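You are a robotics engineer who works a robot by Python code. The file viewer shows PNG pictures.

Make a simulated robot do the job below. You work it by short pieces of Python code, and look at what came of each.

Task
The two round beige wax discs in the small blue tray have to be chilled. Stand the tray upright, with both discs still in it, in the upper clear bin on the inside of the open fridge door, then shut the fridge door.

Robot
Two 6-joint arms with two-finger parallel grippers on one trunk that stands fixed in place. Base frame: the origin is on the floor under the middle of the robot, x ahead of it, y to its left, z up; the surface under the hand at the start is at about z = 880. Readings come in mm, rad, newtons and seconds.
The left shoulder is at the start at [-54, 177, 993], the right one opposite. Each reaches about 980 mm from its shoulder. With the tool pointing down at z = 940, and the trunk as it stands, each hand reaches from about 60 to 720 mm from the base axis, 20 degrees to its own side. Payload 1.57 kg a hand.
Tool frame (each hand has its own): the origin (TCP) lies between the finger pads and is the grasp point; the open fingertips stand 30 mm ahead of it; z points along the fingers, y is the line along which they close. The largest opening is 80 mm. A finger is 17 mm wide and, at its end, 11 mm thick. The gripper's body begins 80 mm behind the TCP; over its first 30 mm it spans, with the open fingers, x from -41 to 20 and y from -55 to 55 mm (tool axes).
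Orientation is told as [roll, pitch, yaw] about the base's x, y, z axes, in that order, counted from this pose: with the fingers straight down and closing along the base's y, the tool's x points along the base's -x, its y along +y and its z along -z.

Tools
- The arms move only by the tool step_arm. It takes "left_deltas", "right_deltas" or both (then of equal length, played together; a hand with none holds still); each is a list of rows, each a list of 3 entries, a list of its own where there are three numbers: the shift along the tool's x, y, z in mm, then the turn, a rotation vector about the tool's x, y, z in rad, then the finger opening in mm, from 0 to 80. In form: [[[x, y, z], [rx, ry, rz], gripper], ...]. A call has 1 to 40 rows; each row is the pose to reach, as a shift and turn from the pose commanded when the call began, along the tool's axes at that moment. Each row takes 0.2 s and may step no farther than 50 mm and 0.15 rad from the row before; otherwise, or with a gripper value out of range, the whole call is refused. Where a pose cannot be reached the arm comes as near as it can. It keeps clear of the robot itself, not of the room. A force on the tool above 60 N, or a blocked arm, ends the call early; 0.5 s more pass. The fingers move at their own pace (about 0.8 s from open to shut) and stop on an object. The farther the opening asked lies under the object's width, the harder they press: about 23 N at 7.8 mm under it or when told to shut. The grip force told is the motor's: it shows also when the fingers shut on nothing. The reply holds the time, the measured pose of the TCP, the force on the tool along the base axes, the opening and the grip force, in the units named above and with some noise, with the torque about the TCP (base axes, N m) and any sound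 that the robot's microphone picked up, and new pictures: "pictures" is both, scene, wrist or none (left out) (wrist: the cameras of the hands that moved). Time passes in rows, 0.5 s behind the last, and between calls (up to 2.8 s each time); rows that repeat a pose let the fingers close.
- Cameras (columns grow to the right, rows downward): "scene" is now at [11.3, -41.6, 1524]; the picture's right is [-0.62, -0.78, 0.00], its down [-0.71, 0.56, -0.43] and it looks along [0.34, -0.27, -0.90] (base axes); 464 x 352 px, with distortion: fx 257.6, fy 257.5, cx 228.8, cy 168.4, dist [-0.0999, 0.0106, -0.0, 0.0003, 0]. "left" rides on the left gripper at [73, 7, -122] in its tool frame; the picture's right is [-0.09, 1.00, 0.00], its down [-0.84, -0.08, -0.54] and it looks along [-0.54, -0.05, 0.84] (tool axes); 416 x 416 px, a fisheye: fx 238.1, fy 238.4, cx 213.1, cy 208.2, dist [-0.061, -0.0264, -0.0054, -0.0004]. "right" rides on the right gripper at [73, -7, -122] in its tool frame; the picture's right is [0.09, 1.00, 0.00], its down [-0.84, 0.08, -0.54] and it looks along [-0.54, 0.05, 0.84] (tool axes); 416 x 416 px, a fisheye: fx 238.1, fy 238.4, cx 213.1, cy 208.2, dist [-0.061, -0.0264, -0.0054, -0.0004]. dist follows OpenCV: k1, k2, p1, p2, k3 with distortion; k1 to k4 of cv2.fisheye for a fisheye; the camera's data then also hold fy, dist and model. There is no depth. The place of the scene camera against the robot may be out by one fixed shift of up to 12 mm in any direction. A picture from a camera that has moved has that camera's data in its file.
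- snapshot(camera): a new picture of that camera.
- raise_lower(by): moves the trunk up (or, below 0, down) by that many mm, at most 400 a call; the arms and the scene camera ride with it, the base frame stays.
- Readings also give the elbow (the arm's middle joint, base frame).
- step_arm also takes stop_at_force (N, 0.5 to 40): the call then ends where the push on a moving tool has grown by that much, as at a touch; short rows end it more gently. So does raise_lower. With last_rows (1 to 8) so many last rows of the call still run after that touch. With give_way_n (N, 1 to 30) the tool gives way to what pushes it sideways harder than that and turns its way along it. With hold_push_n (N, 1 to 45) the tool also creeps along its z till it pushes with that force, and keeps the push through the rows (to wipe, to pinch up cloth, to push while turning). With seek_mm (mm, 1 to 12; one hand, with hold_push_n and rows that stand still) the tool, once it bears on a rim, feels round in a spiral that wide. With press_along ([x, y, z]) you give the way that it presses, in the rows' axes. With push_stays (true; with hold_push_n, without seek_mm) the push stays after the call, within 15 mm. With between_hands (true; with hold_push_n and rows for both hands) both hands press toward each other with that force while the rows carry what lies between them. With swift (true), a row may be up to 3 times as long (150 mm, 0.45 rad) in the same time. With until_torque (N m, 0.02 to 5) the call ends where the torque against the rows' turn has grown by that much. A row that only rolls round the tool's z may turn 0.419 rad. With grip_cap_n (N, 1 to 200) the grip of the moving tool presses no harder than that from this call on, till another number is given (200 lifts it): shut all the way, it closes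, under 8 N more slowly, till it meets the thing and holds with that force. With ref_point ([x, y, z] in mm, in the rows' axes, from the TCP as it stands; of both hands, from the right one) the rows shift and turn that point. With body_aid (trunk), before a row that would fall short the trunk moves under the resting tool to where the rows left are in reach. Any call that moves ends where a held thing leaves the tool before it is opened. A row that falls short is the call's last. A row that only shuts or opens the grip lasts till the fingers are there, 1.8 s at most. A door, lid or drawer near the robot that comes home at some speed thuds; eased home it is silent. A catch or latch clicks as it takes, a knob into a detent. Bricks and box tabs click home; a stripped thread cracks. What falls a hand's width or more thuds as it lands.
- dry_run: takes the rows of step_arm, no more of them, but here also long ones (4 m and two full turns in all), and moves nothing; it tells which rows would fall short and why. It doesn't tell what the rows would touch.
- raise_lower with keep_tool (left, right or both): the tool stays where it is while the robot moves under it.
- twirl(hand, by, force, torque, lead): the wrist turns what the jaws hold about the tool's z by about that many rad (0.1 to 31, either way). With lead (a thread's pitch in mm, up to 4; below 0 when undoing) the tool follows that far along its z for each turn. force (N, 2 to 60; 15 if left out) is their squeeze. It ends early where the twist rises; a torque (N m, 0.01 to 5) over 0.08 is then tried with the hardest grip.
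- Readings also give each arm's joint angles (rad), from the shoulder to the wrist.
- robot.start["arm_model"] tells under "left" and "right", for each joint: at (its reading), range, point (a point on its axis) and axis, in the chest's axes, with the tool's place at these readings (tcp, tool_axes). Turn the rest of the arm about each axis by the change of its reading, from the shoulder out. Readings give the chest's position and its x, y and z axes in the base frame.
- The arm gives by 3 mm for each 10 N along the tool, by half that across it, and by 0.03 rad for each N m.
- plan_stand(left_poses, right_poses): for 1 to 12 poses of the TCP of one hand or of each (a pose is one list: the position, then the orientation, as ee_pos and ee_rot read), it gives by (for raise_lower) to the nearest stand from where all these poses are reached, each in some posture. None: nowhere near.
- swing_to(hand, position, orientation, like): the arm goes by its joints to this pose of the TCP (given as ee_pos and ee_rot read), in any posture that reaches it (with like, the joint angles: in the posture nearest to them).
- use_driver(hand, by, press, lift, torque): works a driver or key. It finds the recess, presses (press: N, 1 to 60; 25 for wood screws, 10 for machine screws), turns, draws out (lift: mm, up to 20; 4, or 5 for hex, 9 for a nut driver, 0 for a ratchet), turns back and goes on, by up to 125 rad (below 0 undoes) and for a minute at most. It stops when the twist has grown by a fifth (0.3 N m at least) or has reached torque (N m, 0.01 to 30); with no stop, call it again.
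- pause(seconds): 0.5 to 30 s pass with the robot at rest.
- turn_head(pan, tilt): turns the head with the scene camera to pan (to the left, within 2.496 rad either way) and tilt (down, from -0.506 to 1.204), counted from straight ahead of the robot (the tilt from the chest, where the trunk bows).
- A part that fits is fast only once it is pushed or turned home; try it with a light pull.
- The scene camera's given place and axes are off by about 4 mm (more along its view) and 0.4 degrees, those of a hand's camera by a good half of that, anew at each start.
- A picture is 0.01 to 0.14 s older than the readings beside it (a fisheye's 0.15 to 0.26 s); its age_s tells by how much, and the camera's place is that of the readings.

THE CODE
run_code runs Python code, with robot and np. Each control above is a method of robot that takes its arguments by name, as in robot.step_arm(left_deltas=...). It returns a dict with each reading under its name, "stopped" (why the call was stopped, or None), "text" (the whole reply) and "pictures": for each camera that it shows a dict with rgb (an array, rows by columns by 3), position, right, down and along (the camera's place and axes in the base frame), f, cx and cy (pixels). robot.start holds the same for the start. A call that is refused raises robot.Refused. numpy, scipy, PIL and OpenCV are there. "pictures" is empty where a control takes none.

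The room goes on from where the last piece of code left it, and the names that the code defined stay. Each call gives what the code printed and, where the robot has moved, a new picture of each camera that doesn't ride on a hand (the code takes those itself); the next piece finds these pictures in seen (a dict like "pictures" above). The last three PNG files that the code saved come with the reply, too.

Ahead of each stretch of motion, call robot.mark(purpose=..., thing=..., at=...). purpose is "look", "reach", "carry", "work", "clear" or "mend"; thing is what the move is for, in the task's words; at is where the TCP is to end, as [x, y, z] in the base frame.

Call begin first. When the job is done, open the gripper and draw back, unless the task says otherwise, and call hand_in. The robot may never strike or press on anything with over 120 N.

Request:
begin()

```text
The code runs in /workdir/runs/start0.
clock: 0.0
left_ee_pos: [524.1, -36.9, 1153.0]
left_ee_rot: [0.001, -0.001, 0.0]
left_wrist_force: [0.0, 0.2, 0.1]
left_wrist_torque: [-0.02, -0.02, -0.03]
left_gripper_width: 80.0
left_finger_force: 0.1
left_joint angles: [-0.391, 0.625, 0.0, 0.967, -0.054, 1.44, 0.394]
left_elbow: [167.1, 100.7, 1242.4]
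right_ee_pos: [256.6, -356.2, 1098.5]
right_ee_rot: [0.0, -0.001, -0.001]
right_wrist_force: [0.8, -0.7, 0.1]
right_wrist_torque: [0.0, -0.01, 0.02]
right_gripper_width: 80.1
right_finger_force: 0.0
right_joint angles: [0.604, -0.286, 0.0, 1.456, 0.08, 1.454, -0.607]
right_elbow: [-85.8, -122.7, 1328.5]
trunk travel left (down, up): [-276.0, 52.0]
chest position: [-83.5, 0.5, 998.5]
chest axes: [[0.99, -0.0004, -0.1413], [0.0004, 1.0, 0.0], [0.1413, -0.0001, 0.99]]
head pan, tilt: [-0.67, 1.127]
at 0 s; pictures: scene
```

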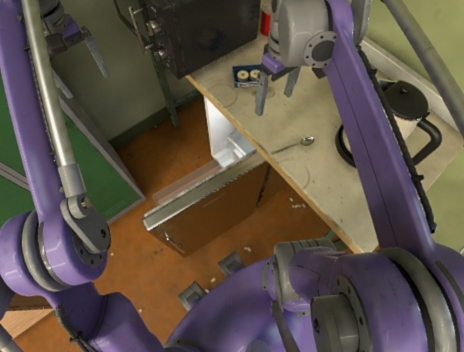

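```python
import numpy as np, cv2, json
from PIL import Image
print(robot.start.keys())
print(robot.start['arm_model'])
def save(p,name,s=2):
    im=Image.fromarray(p['rgb']); im=im.resize((int(im.width*s),int(im.height*s)),Image.LANCZOS); im.save(name)
P={}
for c in ['scene','left','right']:
    r=robot.snapshot(camera=c)
    p=r['pictures'][c]; P[c+'0']=p
    print({k:v for k,v in p.items() if k!='rgb'})
    save(p,c+'0.png',2.5)
```

```text
dict_keys(['stopped', 'text', 'clock', 'left_ee_pos', 'left_ee_rot', 'left_wrist_force', 'left_wrist_torque', 'left_gripper_width', 'left_finger_force', 'left_joint angles', 'left_elbow', 'right_ee_pos', 'right_ee_rot', 'right_wrist_force', 'right_wrist_torque', 'right_gripper_width', 'right_finger_force', 'right_joint angles', 'right_elbow', 'trunk travel left (down, up)', 'chest position', 'chest axes', 'head pan, tilt', 'pictures', 'arm_model'])
{'left': {'at': [-0.3906, 0.6243, 0.0, 0.96639, -0.05428, 1.43972, 0.39375], 'range': [[-2.25147, 2.25147], [-0.90757, 1.46608], [0.0, 0.0], [0.48869, 2.9147], [-2.86234, 2.86234], [-2.00713, 2.00713], [-3.00197, 3.00197]], 'point': [[30.0, 176.6, -161.9], [30.0, 176.6, 0.0], [85.7, 153.6, 83.5], [215.5, 100.2, 278.5], [456.6, 0.9, 458.5], [549.0, -37.2, 458.5], [558.2, -37.2, 394.1]], 'axis': [[0.0, 0.0, 1.0], [0.0, 0.0, 0.0], [0.0, 0.0, 0.0], [0.0, 0.0, 0.0], [-0.9247, 0.3807, 0.0], [0.3802, 0.9233, 0.0543], [-0.1414, 0.0, 0.99]], 'slides': [False, False, False, False, False, False, False], 'tcp': [580.1, -37.2, 240.7], 'tool_axes': [[-0.99, 0.0005, -0.1414], [0.0004, 1.0, 0.0], [0.1414, 0.0, -0.99]]}, 'right': {'at': [0.60319, -0.28623, 0.0, 1.45543, 0.08098, 1.45403, -0.60755], 'range': [[-2.25147, 2.25147], [-0.90757, 1.46608], [0.0, 0.0], [0.48869, 2.9147], [-2.86234, 2.86234], [-2.00713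, 2.00713], [-3.00197, 3.00197]], 'point': [[30.0, -176.6, -161.9], [30.0, -176.6, 0.0], [6.1, -160.1, 98.8], [-49.8, -121.6, 329.2], [209.4, -300.1, 365.7], [291.7, -356.8, 365.7], [300.9, -356.8, 301.4]], 'axis': [[0.0, 0.0, -1.0], [0.0, 0.0, 0.0], [0.0, 0.0, 0.0], [0.0, 0.0, 0.0], [0.8235, -0.5673, 0.0], [0.5654, 0.8208, 0.0808], [0.1414, 0.0001, -0.99]], 'slides': [False, False, False, False, False, False, False], 'tcp': [322.8, -356.8, 147.9], 'tool_axes': [[-0.99, 0.0004, -0.1414], [0.0004, 1.0, 0.0001], [0.1414, 0.0001, -0.99]]}}
{'position': array([  11.3,  -41.6, 1524. ]), 'right': array([-0.6212, -0.7836,  0.    ]), 'down': array([-0.7076,  0.561 , -0.4297]), 'along': array([ 0.3367, -0.2669, -0.903 ]), 'f': 257.6, 'cx': 228.8, 'cy': 168.4, 'fy': 257.5, 'dist': array([-0.0999,  0.0106, -0.    ,  0.0003,  0.    ]), 'model': 'radial', 'age_s': 0.1}
{'position': array([ 452.1,  -31.5, 1274.8]), 'right': array([9.230e-02, 9.958e-01, 9.000e-04]), 'down': array([ 0.8373, -0.0781,  0.5411]), 'along': array([ 0.5388, -0.0492, -0.8409]), 'f': 238.1, 'cx': 213.1, 'cy': 208.2, 'fy': 238.4, 'dist': array([-0.061 , -0.0264, -0.0054, -0.0004]), 'model': 'fisheye', 'age_s': 0.2}
{'position': array([ 183.9, -364.8, 1219.9]), 'right': array([-0.0925,  0.9957, -0.0018]), 'down': array([0.8362, 0.0786, 0.5427]), 'along': array([ 0.5405,  0.0488, -0.8399]), 'f': 238.1, 'cx': 213.1, 'cy': 208.2, 'fy': 238.4, 'dist': array([-0.061 , -0.0264, -0.0054, -0.0004]), 'model': 'fisheye', 'age_s': 0.164}
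at 0 s; pictures: scene0.png, left0.png, right0.png
```

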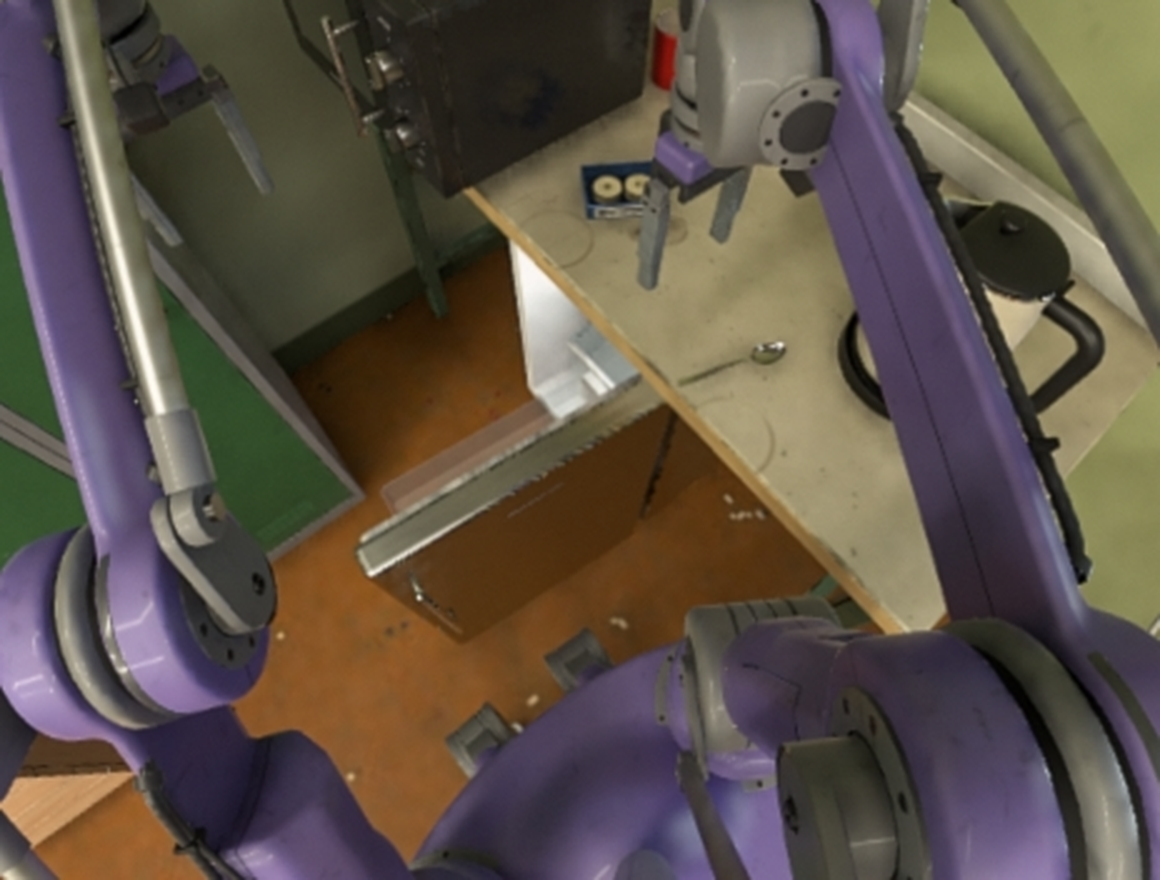

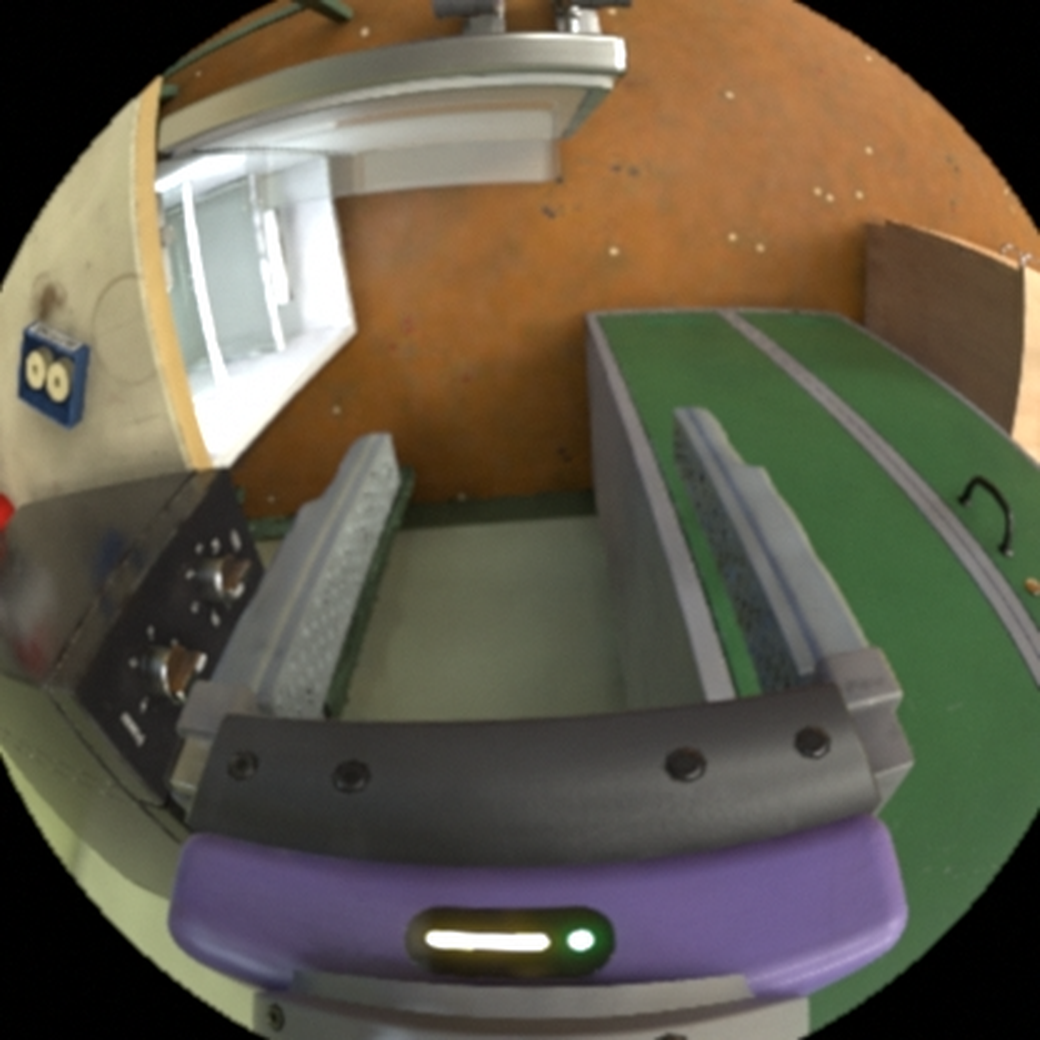

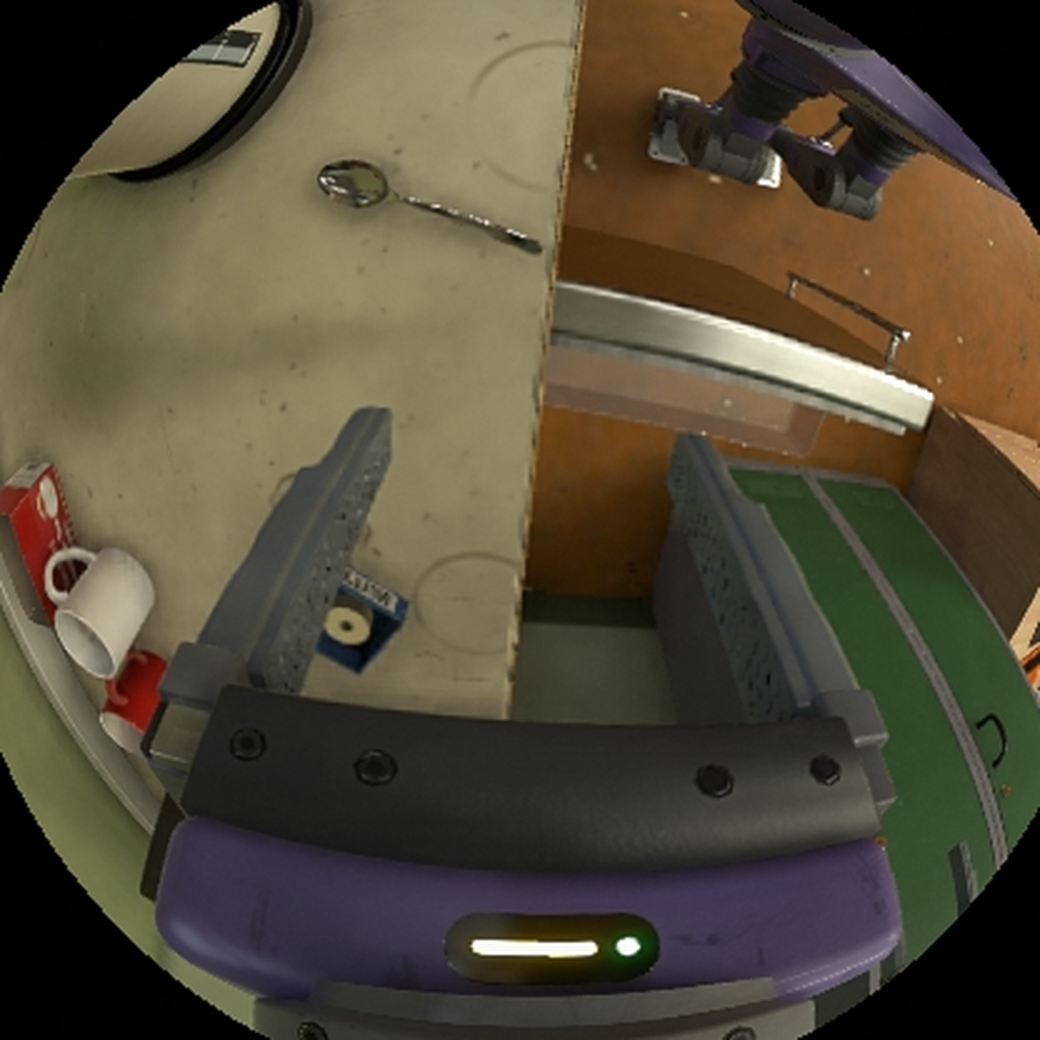

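```python
from scipy.spatial.transform import Rotation as Rot
from PIL import ImageDraw
def KD(p):
    return np.array([[p['f'],0,p['cx']],[0,p['fy'],p['cy']],[0,0,1.]]), np.array(p['dist'],float)
def Rc(p):
    R=np.array([p['right'],p['down'],p['along']],float).T
    u,s,vt=np.linalg.svd(R); return u@vt
def ray(p,u,v):
    K,D=KD(p)
    if p['model']=='fisheye':
        x=(u-K[0,2])/K[0,0]; y=(v-K[1,2])/K[1,1]; td=np.hypot(x,y); t=td
        for i in range(50):
            f=t*(1+D[0]*t**2+D[1]*t**4+D[2]*t**6+D[3]*t**8)-td
            df=1+3*D[0]*t**2+5*D[1]*t**4+7*D[2]*t**6+9*D[3]*t**8
            t-=f/df
        d=np.array([np.sin(t)*x/td,np.sin(t)*y/td,np.cos(t)])
    else:
        q=cv2.undistortPointsIter(np.array([[[u,v]]],float),K,D,None,None,(3,100,1e-9))[0,0]
        d=np.array([q[0],q[1],1.]); d/=np.linalg.norm(d)
    return np.array(p['position'],float), Rc(p)@d
def proj(p,X):
    K,D=KD(p); X=np.atleast_2d(np.array(X,float)); c=(X-p['position'])@Rc(p)
    if p['model']=='fisheye':
        r=np.hypot(c[:,0],c[:,1])+1e-12; t=np.arctan2(r,c[:,2])
        td=t*(1+D[0]*t**2+D[1]*t**4+D[2]*t**6+D[3]*t**8)
        td=np.where(t>1.35,td*0+3,td)
        return np.stack([K[0,0]*td*c[:,0]/r+K[0,2],K[1,1]*td*c[:,1]/r+K[1,2]],1)
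    x=c[:,0]/c[:,2]; y=c[:,1]/c[:,2]; r2=x*x+y*y; k=1+D[0]*r2+D[1]*r2**2+D[4]*r2**3
    xd=x*k+2*D[2]*x*y+D[3]*(r2+2*x*x); yd=y*k+D[2]*(r2+2*y*y)+2*D[3]*x*y
    return np.stack([K[0,0]*xd+K[0,2],K[1,1]*yd+K[1,2]],1)
def onz(p,u,v,z):
    o,d=ray(p,u,v); return o+d*(z-o[2])/d[2]
def tri(obs):
    A=np.zeros((3,3)); b=np.zeros(3)
    for p,u,v in obs:
        o,d=ray(p,u,v); M=np.eye(3)-np.outer(d,d); A+=M; b+=M@o
    X=np.linalg.solve(A,b)
    return X.round(1),[(proj(p,X)[0]-[u,v]).round(1).tolist() for p,u,v in obs]
def crop(p,box,name,s=8,pts=None,lines=None,grid=10,gamma=1.0):
    x0,y0,x1,y1=box
    a=p['rgb']
    if gamma!=1: a=(255*(a/255.)**gamma)
    im=Image.fromarray(np.clip(a,0,255).astype(np.uint8)).crop(box).resize(((x1-x0)*s,(y1-y0)*s),Image.BICUBIC)
    d=ImageDraw.Draw(im)
    T=lambda u,v:((u-x0+.5)*s,(v-y0+.5)*s)
    for x in range((x0//grid+1)*grid,x1,grid):
        X=T(x,0)[0]; d.line([(X,0),(X,8)],fill=(255,255,0)); d.text((X+2,8),str(x),fill=(255,255,0))
        for y in range((y0//grid+1)*grid,y1,grid):
            Y=T(0,y)[1]; d.ellipse([X-1,Y-1,X+1,Y+1],fill=(0,255,255))
    for y in range((y0//grid+1)*grid,y1,grid):
        Y=T(0,y)[1]; d.line([(0,Y),(8,Y)],fill=(255,255,0)); d.text((10,Y-5),str(y),fill=(255,255,0))
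    if pts is not None:
        for u,v in proj(p,pts):
            X,Y=T(u,v); d.ellipse([X-3,Y-3,X+3,Y+3],outline=(255,0,0))
    if lines is not None:
        for a,b in lines:
            q=proj(p,np.linspace(a,b,20)); d.line([T(u,v) for u,v in q],fill=(255,0,0))
    im.save(name)
def avg(c,n=6):
    L=[robot.snapshot(camera=c)['pictures'][c] for i in range(n)]
    p=dict(L[-1]); p['rgb']=np.mean([l['rgb'].astype(float) for l in L],0).round().astype(np.uint8)
    for k in ['position','right','down','along']: p[k]=np.mean([l[k] for l in L],0)
    return p
for c in ['scene','left','right']: P[c+'0']=avg(c)
crop(P['scene0'],(215,50,285,105),'a.png',14)
crop(P['left0'],(0,115,60,185),'b.png',14)
crop(P['right0'],(110,215,180,285),'c.png',14)
```

```text
at 0 s; pictures: a.png, b.png, c.png
```

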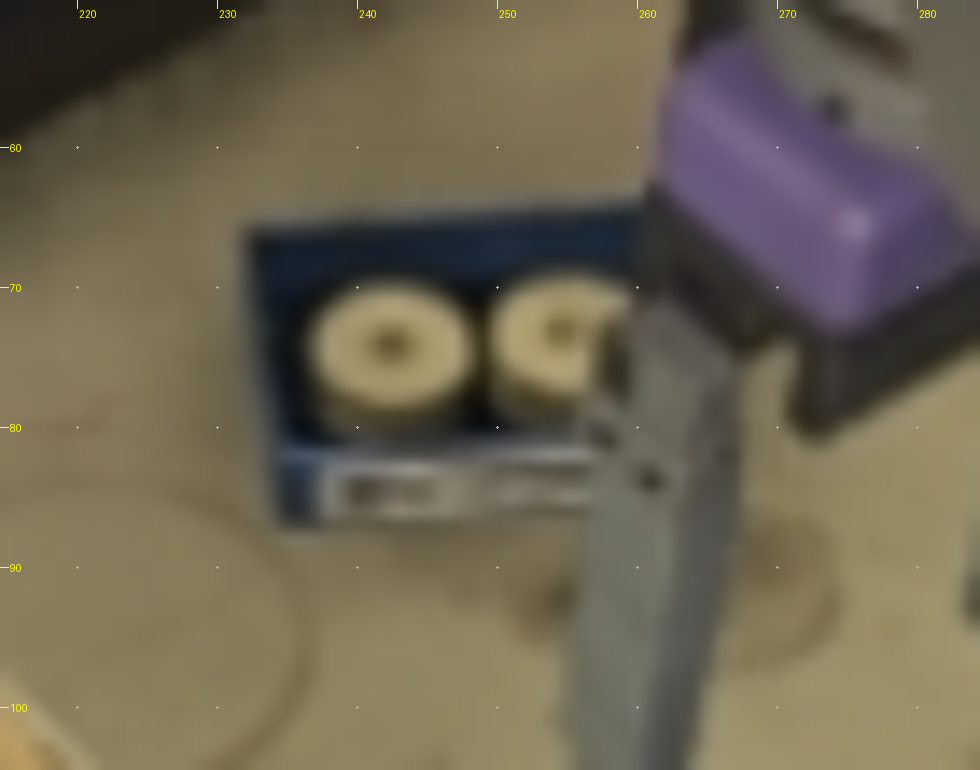

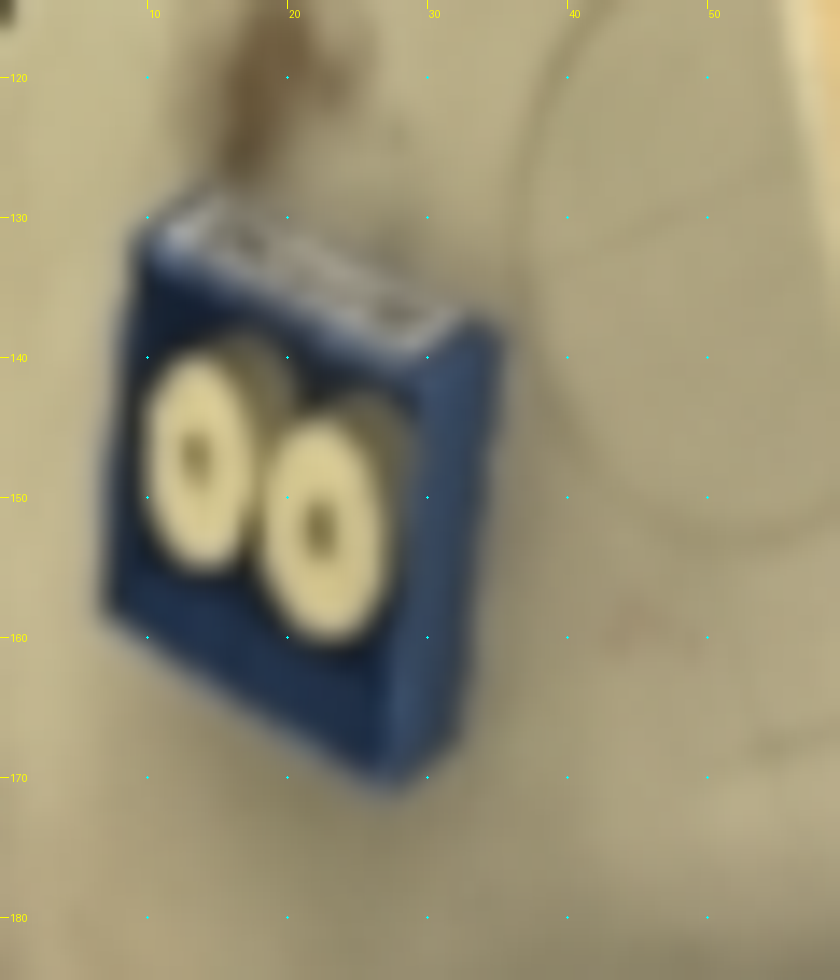

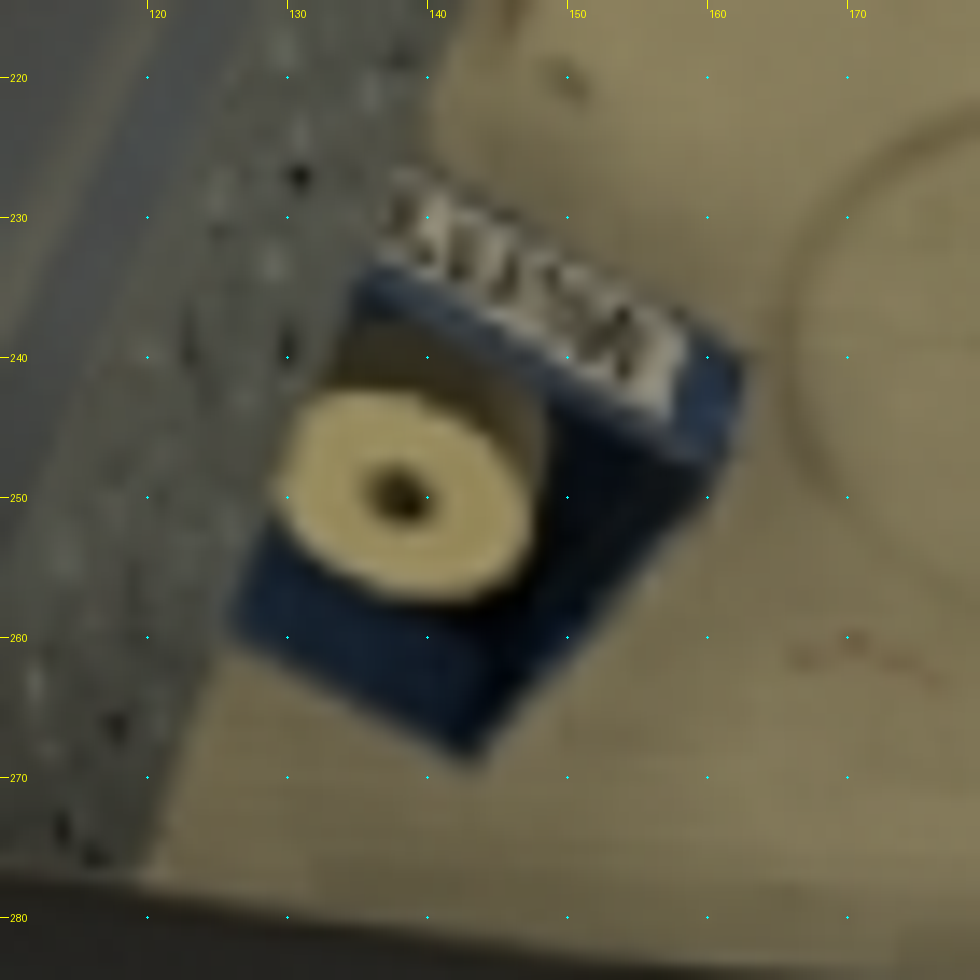

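```python
S,L,R_=P['scene0'],P['left0'],P['right0']
print('disc1',tri([(S,242.4,74.1),(L,22.3,152.3),(R_,138,249.9)]), tri([(L,22.3,152.3),(R_,138,249.9)]))
print('disc2',tri([(S,254.8,73.1),(L,13.5,147.5)]))
print('far top corner',tri([(S,232,65.6),(L,27.3,171.5),(R_,143.3,269.8)]))
print('near top corner',tri([(S,233.6,82.3),(L,30,141),(R_,161,248)]))
print('near bot corner',tri([(S,234.3,87.2),(L,35.3,137.5),(R_,163,240)]))
for z in (900,905):
  print([onz(L,u,v,z).round(1) for u,v in [(27.3,171.5),(30,141),(9,131),(6.3,158.5)]])
crop(S,(130,130,290,270),'a.png',7)
crop(L,(50,0,270,140),'b.png',6)
crop(R_,(205,85,390,205),'c.png',7)
```

```text
disc1 (array([ 500.1, -483.4,  891.6]), [[-0.9, -1.5], [-0.0, -0.6], [-0.1, -2.2]]) (array([ 502. , -482. ,  894.5]), [[-0.3, 0.4], [0.4, -0.5]])
disc2 (array([ 476.7, -523.7,  887.1]), [[0.1, -0.8], [0.6, -0.8]])
far top corner (array([ 549.6, -476.8,  897.8]), [[-1.3, -1.7], [-0.2, -0.8], [-0.2, -2.4]])
near top corner (array([ 483. , -433.7,  898. ]), [[-0.4, -1.3], [0.1, -0.3], [0.5, -2.0]])
near bot corner (array([ 482.4, -434.6,  875.1]), [[-0.9, -1.3], [-0.0, -0.5], [-0.0, -2.2]])
[array([ 551.2, -474.2,  900. ]), array([ 483.5, -432. ,  900. ]), array([ 427.1, -521.8,  900. ]), array([ 493.7, -563.9,  900. ])]
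[array([ 549.9, -468.3,  905. ]), array([ 483.1, -426.7,  905. ]), array([ 427.5, -515.2,  905. ]), array([ 493.1, -556.8,  905. ])]
at 0 s; pictures: a.png, b.png, c.png
```

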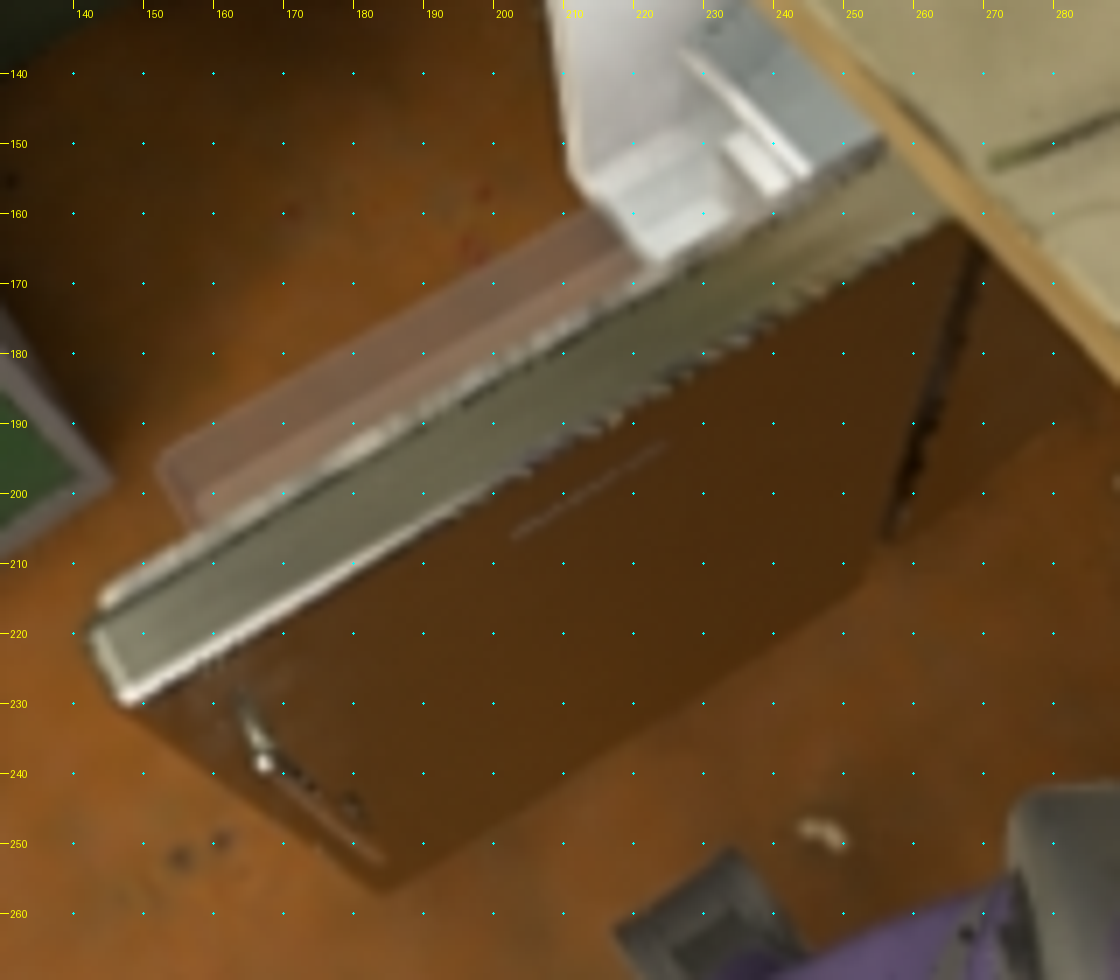

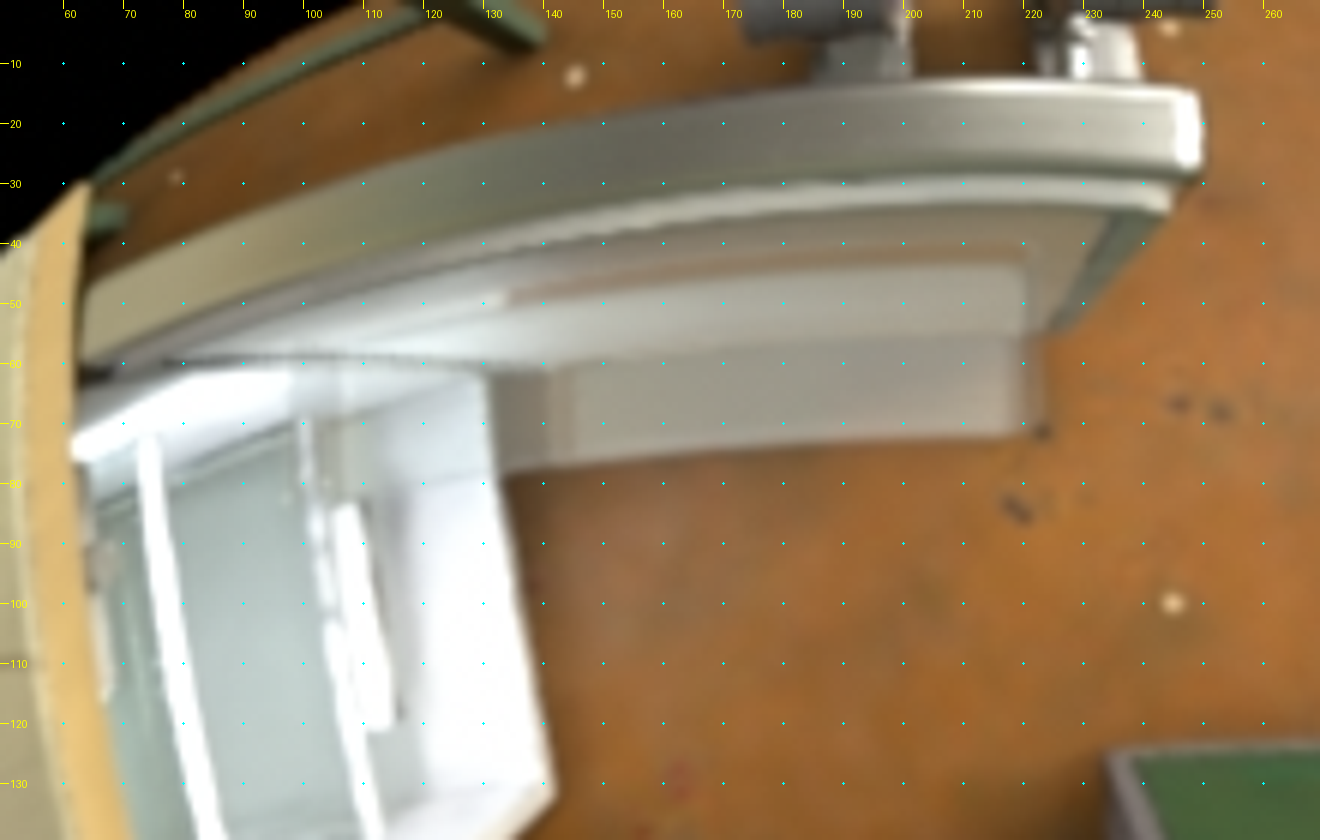

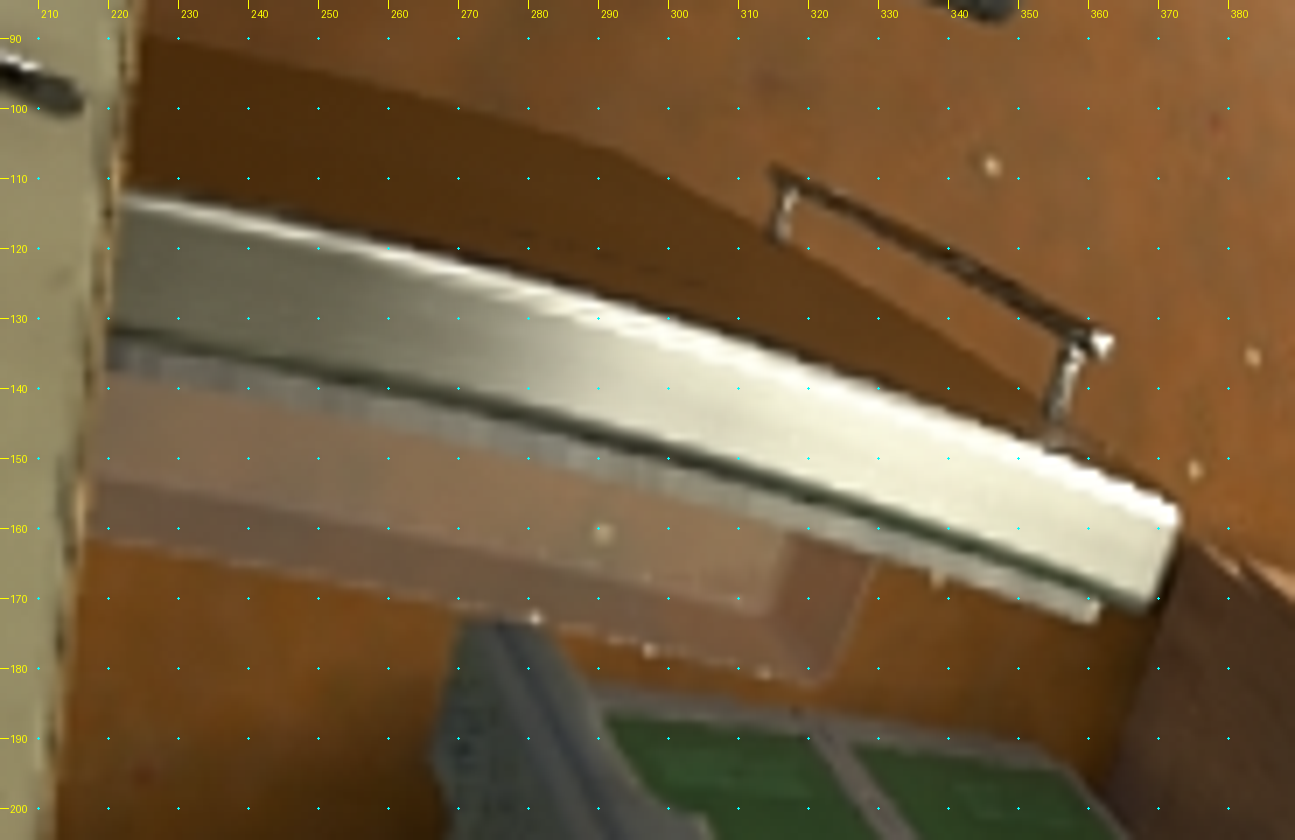

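```python
print('door top outer',tri([(S,147,230.5),(L,249,14.5),(R_,373.3,157.5)]))
print('door top inner',tri([(S,142,219.5),(L,249.5,28.5),(R_,368.5,171.5)]))
print('liner top',tri([(S,144,214),(L,244,34.5),(R_,361,173.5)]))
print('bin top corner',tri([(S,151.5,195),(L,224,71.5),(R_,321.5,183)]))
print('bin top corner S,R',tri([(S,151.5,195),(R_,321.5,183)]))
print('handle top',tri([(S,167,238.5),(R_,362,133.5)]))
print('handle bot',tri([(S,180.5,245),(R_,315,109.5)]))
print('door bottom outer',tri([(S,184.5,257),(R_,293,106.5)]))
print('fridge far bottom',tri([(S,211,155),(L,142,131.5)]))
print('green cab corner',tri([(S,146,198),(L,234,124.5)]))
for z in (840,):
  print([onz(S,u,v,z).round(1) for u,v in [(147,230.5),(200,199),(265,161),(142,219.5),(200,185.5),(256,151)]])
  print([onz(R_,u,v,z).round(1) for u,v in [(222,112),(300,130),(373.3,157.5),(220,132),(300,150.5),(368.5,171.5)]])
print('counter edge',[onz(R_,u,v,876).round(1) for u,v in [(233,5),(222,112),(212,200),(205,280)]],[onz(S,u,v,876).round(1) for u,v in [(187,75),(250,141),(362,250)]])
def enh(p,box,name,s,grid=10,**k):
    q=dict(p); a=p['rgb'].astype(float); b=cv2.GaussianBlur(a,(0,0),4); q['rgb']=np.clip(b*0.7+40+(a-b)*4,0,255).astype(np.uint8); crop(q,box,name,s,grid=grid,**k)
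enh(S,(130,130,290,270),'a.png',7)
enh(L,(50,0,270,140),'b.png',6)
enh(R_,(205,85,390,205),'c.png',7)
```

```text
door top outer (array([293.5,  58.4, 747.4]), [[-1.7, 0.4], [-2.0, -0.2], [-0.1, -0.5]])
door top inner (array([334.5,  54.4, 747.1]), [[-2.3, 0.2], [-2.2, -0.6], [-0.4, -0.8]])
liner top (array([350. ,  41.5, 734.1]), [[-2.0, 0.5], [-2.5, -0.2], [-0.1, -0.5]])
bin top corner (array([444.6,  -7.6, 619.5]), [[-1.7, 0.4], [-2.4, 0.3], [0.3, -0.9]])
bin top corner S,R (array([440.7, -13.7, 628.5]), [[-0.5, -0.6], [0.0, -0.9]])
handle top (array([244.7,  20.9, 716.3]), [[-0.5, -0.4], [-0.1, -0.8]])
handle bot (array([256.6,   8.3, 426.6]), [[2.4, 1.6], [0.8, 3.1]])
door bottom outer (array([288.1,  50.6,  49.3]), [[0.1, 0.1], [0.0, 0.1]])
fridge far bottom (array([ 711.9, -446.7,   41.1]), [[-0.2, 0.3], [-0.4, 0.2]])
green cab corner (array([741.5,  50.1,   1. ]), [[-0.9, 0.5], [-1.2, -0.0]])
[array([258.1,  42.3, 840. ]), array([ 242.2, -122. ,  840. ]), array([ 218.4, -343.7,  840. ]), array([292.4,  37.5, 840. ]), array([ 275.1, -145.7,  840. ]), array([ 260.9, -345.1,  840. ])]
[array([ 245.8, -345.5,  840. ]), array([ 256.4, -209.7,  840. ]), array([273., -24., 840.]), array([ 280.2, -345.2,  840. ]), array([ 293.7, -201.5,  840. ]), array([306.5, -26. , 840. ])]
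counter edge [array([  56.2, -348.5,  876. ]), array([ 239.9, -347.3,  876. ]), array([ 389. , -348.2,  876. ]), array([ 597.2, -345.2,  876. ])] [array([ 620.6, -341.4,  876. ]), array([ 284.1, -337.4,  876. ]), array([-131.4, -353.8,  876. ])]
at 0 s; pictures: a.png, b.png, c.png
```

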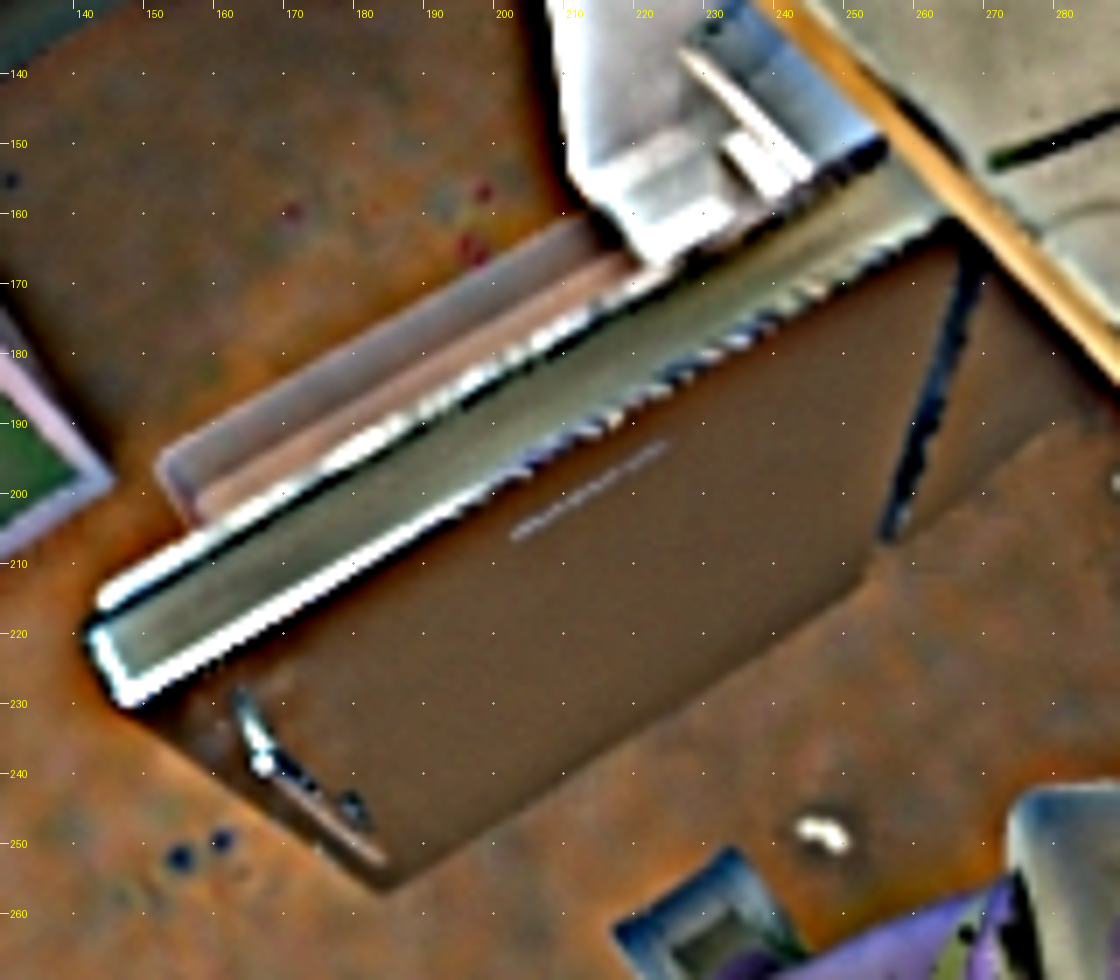

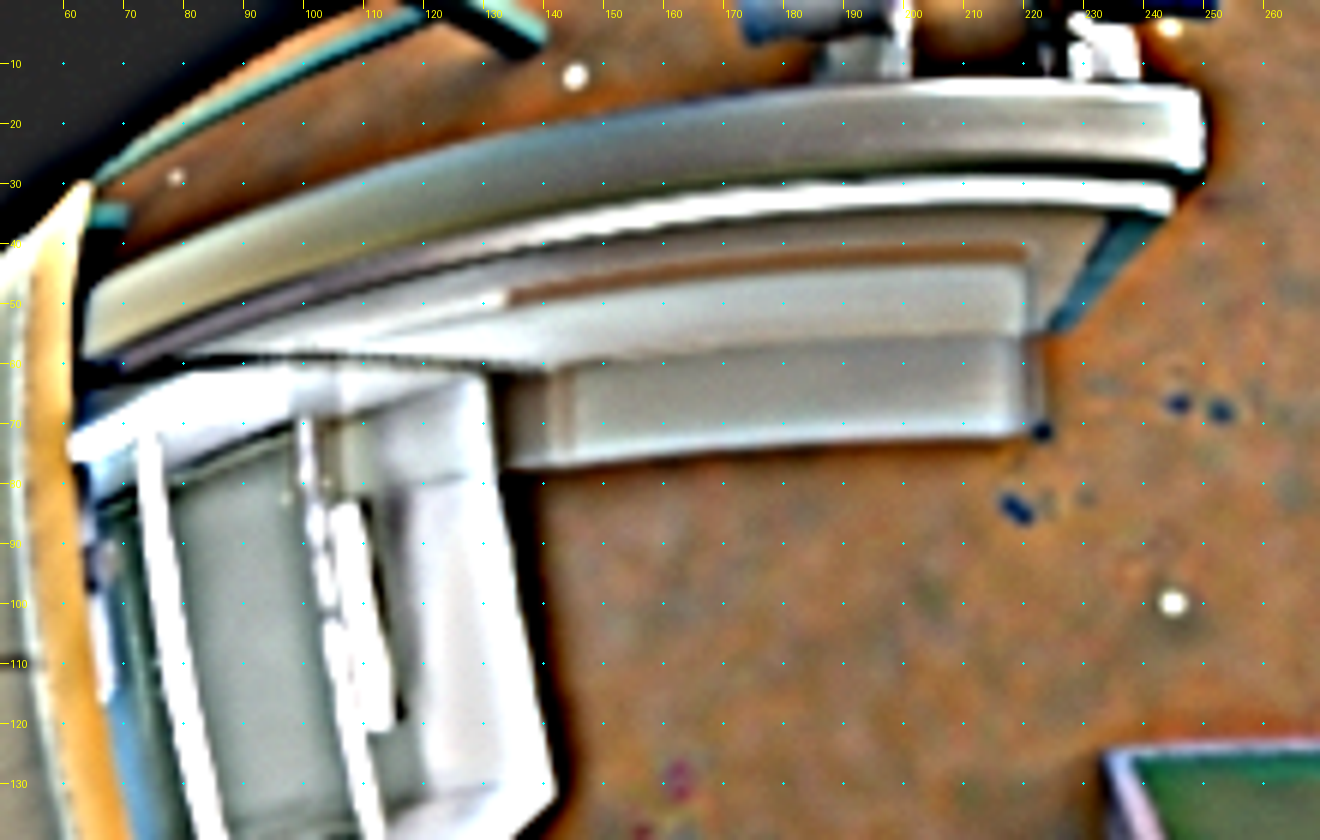

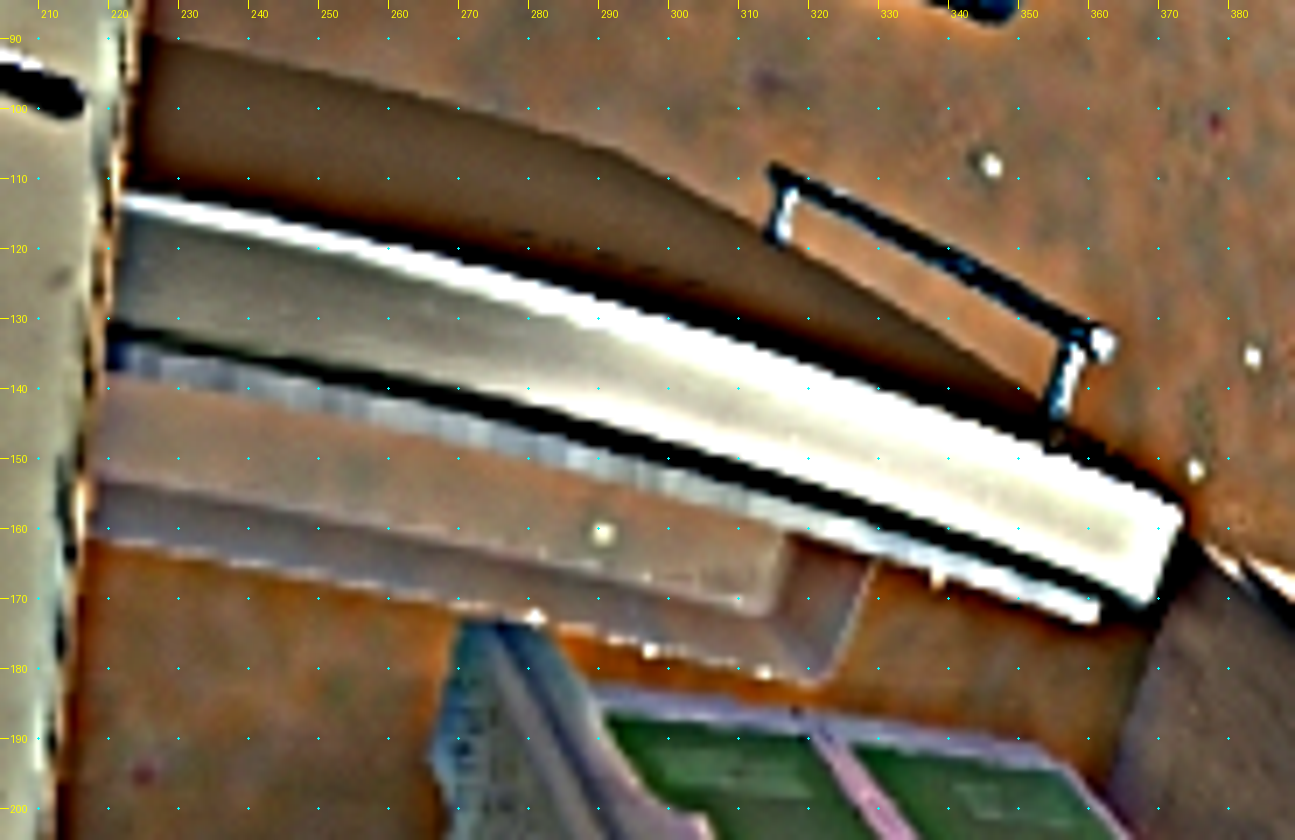

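```python
def specks(p,thr=18):
    g=p['rgb'].astype(float)[:,:,1]; d=cv2.GaussianBlur(g,(0,0),0.8)-cv2.GaussianBlur(g,(0,0),2.5)
    m=(d==cv2.dilate(d,np.ones((5,5))))&(d>thr/2)
    med=cv2.medianBlur(p['rgb'],11).astype(float)
    out=[]
    for v,u in zip(*np.nonzero(m)):
        if 3<u<g.shape[1]-4 and 3<v<g.shape[0]-4 and med[v,u,0]>1.35*med[v,u,1] and med[v,u,0]>2*med[v,u,2]:
            w=np.clip(d[v-2:v+3,u-2:u+3],0,None); yy,xx=np.mgrid[-2:3,-2:3]
            out.append((u+(w*xx).sum()/w.sum(),v+(w*yy).sum()/w.sum(),d[v,u]))
    return out
for n,p in (('L',L),('R',R_),('S',S)):
    for u,v,s in specks(p): print(n,round(u,1),round(v,1),round(s),onz(p,u,v,2)[:2].round(0))
for z in (560,590,620):
    print(z,'L',[onz(L,u,v,z)[:2].round(1) for u,v in [(215,71.8),(215,43.5),(215,39.8),(150,76.3),(150,48.5),(150,45.5),(224,71.5),(218.5,71.5),(222.5,40),(220,43.5)]])
    print(z,'R',[onz(R_,u,v,z)[:2].round(1) for u,v in [(321.5,183),(314,172.5),(218,161.5),(218,152.5)]])
    print(z,'S',[onz(S,u,v,z)[:2].round(1) for u,v in [(151.5,195),(157.5,200),(214,158.5),(218,165)]])
```

```text
L 244.5 4.2 43 [-12. 182.]
L 321.9 4.5 27 [-153.  698.]
L 123.2 5.7 12 [-169. -496.]
L 126.8 7.2 15 [-139. -472.]
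L 328.8 8.3 29 [-136.  747.]
L 333.8 11.3 27 [-121.  782.]
L 145.4 12.3 40 [ -39. -358.]
L 341.8 16.3 32 [-100.  843.]
L 348.6 21.5 29 [-71. 893.]
L 352.8 24.3 29 [-60. 929.]
L 356.8 27.3 29 [-47. 962.]
L 78.8 29.0 15 [-134. -818.]
L 361.9 31.3 29 [ -28. 1006.]
L 291.5 37.5 26 [212. 419.]
L 369.9 38.4 28 [   7. 1077.]
L 382.7 51.1 30 [  72. 1202.]
L 388.8 58.2 28 [ 112. 1267.]
L 347.1 59.7 29 [291. 790.]
L 393.7 64.2 30 [ 146. 1323.]
L 396.6 68.2 28 [ 170. 1358.]
L 399.7 72.2 27 [ 193. 1397.]
L 326.5 75.9 28 [437. 620.]
L 402.0 76.0 40 [ 219. 1425.]
L 343.3 77.5 28 [426. 745.]
L 331.6 78.7 28 [449. 655.]
L 358.1 86.9 15 [468. 864.]
L 409.6 87.2 29 [ 286. 1536.]
L 369.0 90.7 17 [475. 964.]
L 292.6 94.4 33 [572. 395.]
L 378.0 93.8 26 [ 479. 1056.]
L 386.0 96.8 35 [ 482. 1146.]
L 403.2 98.1 17 [ 432. 1388.]
L 303.7 98.6 29 [594. 462.]
L 245.0 100.0 42 [605. 125.]
L 396.0 100.9 35 [ 485. 1275.]
L 409.7 102.7 23 [ 445. 1495.]
L 403.9 104.5 39 [ 488. 1392.]
L 134.0 163.6 20 [ 908. -548.]
L 184.2 198.2 13 [1177. -279.]
L 108.0 199.1 14 [1130. -804.]
R 273.2 5.4 32 [-325.  -97.]
R 295.5 11.8 13 [-324.   31.]
R 294.6 15.9 12 [-287.   25.]
R 294.7 23.1 20 [-229.   27.]
R 290.3 32.2 18 [-152.    4.]
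R 268.1 36.1 48 [ -88. -113.]
R 277.5 38.8 60 [-85. -62.]
R 327.0 40.4 16 [-186.  229.]
R 322.0 41.3 19 [-164.  196.]
R 317.3 45.4 16 [-121.  167.]
R 333.0 47.0 16 [-155.  271.]
R 328.9 50.5 10 [-117.  244.]
R 371.0 62.7 16 [-188.  579.]
R 235.0 63.3 31 [ 108. -265.]
R 375.8 65.3 14 [-192.  626.]
R 361.2 66.0 11 [-116.  489.]
R 384.8 70.3 16 [-203.  723.]
R 285.3 71.1 50 [101.  -3.]
R 317.1 73.6 16 [ 63. 181.]
R 396.0 76.4 13 [-227.  862.]
R 321.7 79.3 14 [ 88. 213.]
R 327.9 84.2 14 [106. 257.]
R 407.6 84.2 37 [-255. 1040.]
R 409.6 87.2 37 [-243. 1071.]
R 341.9 88.4 10 [100. 355.]
R 395.8 96.6 23 [-46. 858.]
R 346.3 108.3 34 [213. 408.]
R 325.1 110.6 11 [269. 265.]
R 317.4 114.0 31 [301. 220.]
R 334.1 114.8 10 [277. 330.]
R 317.2 116.8 23 [317. 222.]
R 321.4 119.5 10 [327. 251.]
R 333.7 122.2 9 [323. 337.]
R 349.2 122.5 9 [294. 449.]
R 328.2 123.5 10 [339. 301.]
R 338.0 124.4 10 [328. 370.]
R 354.2 125.6 10 [303. 493.]
R 346.8 129.3 11 [342. 442.]
R 352.0 132.3 10 [350. 486.]
R 362.2 133.4 88 [335. 571.]
R 383.5 135.5 23 [292. 777.]
R 357.8 137.0 51 [367. 542.]
R 375.2 151.6 27 [425. 731.]
R 379.8 165.0 24 [508. 817.]
R 387.3 167.2 36 [506. 909.]
R 403.0 173.4 16 [ 511. 1139.]
R 400.3 178.5 25 [ 560. 1124.]
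R 15.2 202.2 21 [ 1069. -2053.]
R 20.2 203.7 49 [ 1078. -1965.]
R 16.5 204.5 20 [ 1093. -2040.]
R 22.6 209.5 27 [ 1137. -1954.]
R 20.1 217.0 16 [ 1228. -2046.]
R 20.1 225.0 63 [ 1328. -2102.]
R 19.0 232.0 66 [ 1427. -2183.]
R 20.2 236.0 65 [ 1480. -2193.]
R 56.4 263.3 10 [ 1735. -1734.]
R 64.5 273.8 13 [ 1872. -1685.]
R 48.5 279.7 21 [ 2084. -2034.]
R 55.1 293.1 14 [ 2343. -2059.]
S 259.1 22.0 17 [ 1599. -1664.]
S 259.1 34.3 15 [ 1462. -1542.]
S 154.2 194.4 9 [728. -10.]
S 290.9 199.1 37 [ 172. -663.]
S 303.3 205.5 27 [  94. -695.]
S 295.9 205.7 32 [ 122. -658.]
S 148.4 228.2 66 [567. 131.]
S 111.3 230.9 10 [692. 321.]
S 166.4 235.1 41 [466.  68.]
S 167.2 238.4 57 [447.  74.]
S 112.4 240.0 9 [639. 342.]
S 175.9 245.9 9 [379.  58.]
S 111.3 247.0 9 [607. 367.]
S 248.5 248.9 33 [ 107. -262.]
S 181.9 250.7 9 [336.  45.]
S 111.6 253.8 39 [571. 385.]
S 105.4 270.2 10 [512. 459.]
S 101.3 276.3 11 [497. 495.]
S 212.8 279.5 43 [102.  -0.]
S 96.3 286.0 10 [468. 544.]
S 118.0 289.8 10 [377. 452.]
S 110.9 290.6 12 [397. 487.]
S 101.9 292.7 19 [417. 535.]
S 123.3 292.8 13 [345. 435.]
S 131.1 298.9 10 [292. 416.]
S 139.6 310.4 43 [214. 409.]
S 146.4 323.9 13 [136. 415.]
S 61.0 325.0 16 [407. 810.]
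S 64.0 329.2 15 [378. 805.]
S 150.3 329.6 14 [101. 414.]
S 66.1 332.0 15 [359. 801.]
560 L [array([442.2, -24.4]), array([346.9, -15.6]), array([333.8, -14.4]), array([ 426.5, -217.9]), array([ 330.3, -208.3]), array([ 319.3, -207.4]), array([443.3,   1.8]), array([442.1, -14.2]), array([336.1,   7.3]), array([348.1,  -1.2])]
560 R [array([473.8,  27.9]), array([440.4, -12.5]), array([ 443. , -327.3]), array([ 414.5, -330.1])]
560 S [array([470.2, -11.8]), array([437.4, -19.9]), array([ 445.9, -306.3]), array([ 411.1, -301. ])]
590 L [array([442.6, -24.7]), array([351.4, -16.3]), array([338.7, -15.1]), array([ 427.6, -210. ]), array([ 335.4, -200.9]), array([ 324.9, -200. ]), array([4.437e+02, 4.000e-01]), array([442.5, -14.9]), array([341. ,   5.6]), array([352.5,  -2.4])]
590 R [array([460.6,  10.1]), array([428.7, -28.5]), array([ 431.2, -329. ]), array([ 404. , -331.7])]
590 S [array([456. , -12.8]), array([424.1, -20.5]), array([ 432.4, -298.1]), array([ 398.6, -292.9])]
620 L [array([443., -25.]), array([355.8, -16.9]), array([343.7, -15.8]), array([ 428.6, -202.2]), array([ 340.5, -193.4]), array([ 330.5, -192.6]), array([444.,  -1.]), array([442.9, -15.6]), array([345.9,   4. ]), array([356.8,  -3.7])]
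620 R [array([447.4,  -7.8]), array([417.1, -44.6]), array([ 419.5, -330.7]), array([ 393.5, -333.3])]
620 S [array([441.7, -13.7]), array([410.9, -21.2]), array([ 418.8, -289.9]), array([ 386.2, -284.9])]
at 0 s; pictures: none, as the robot has not moved
```

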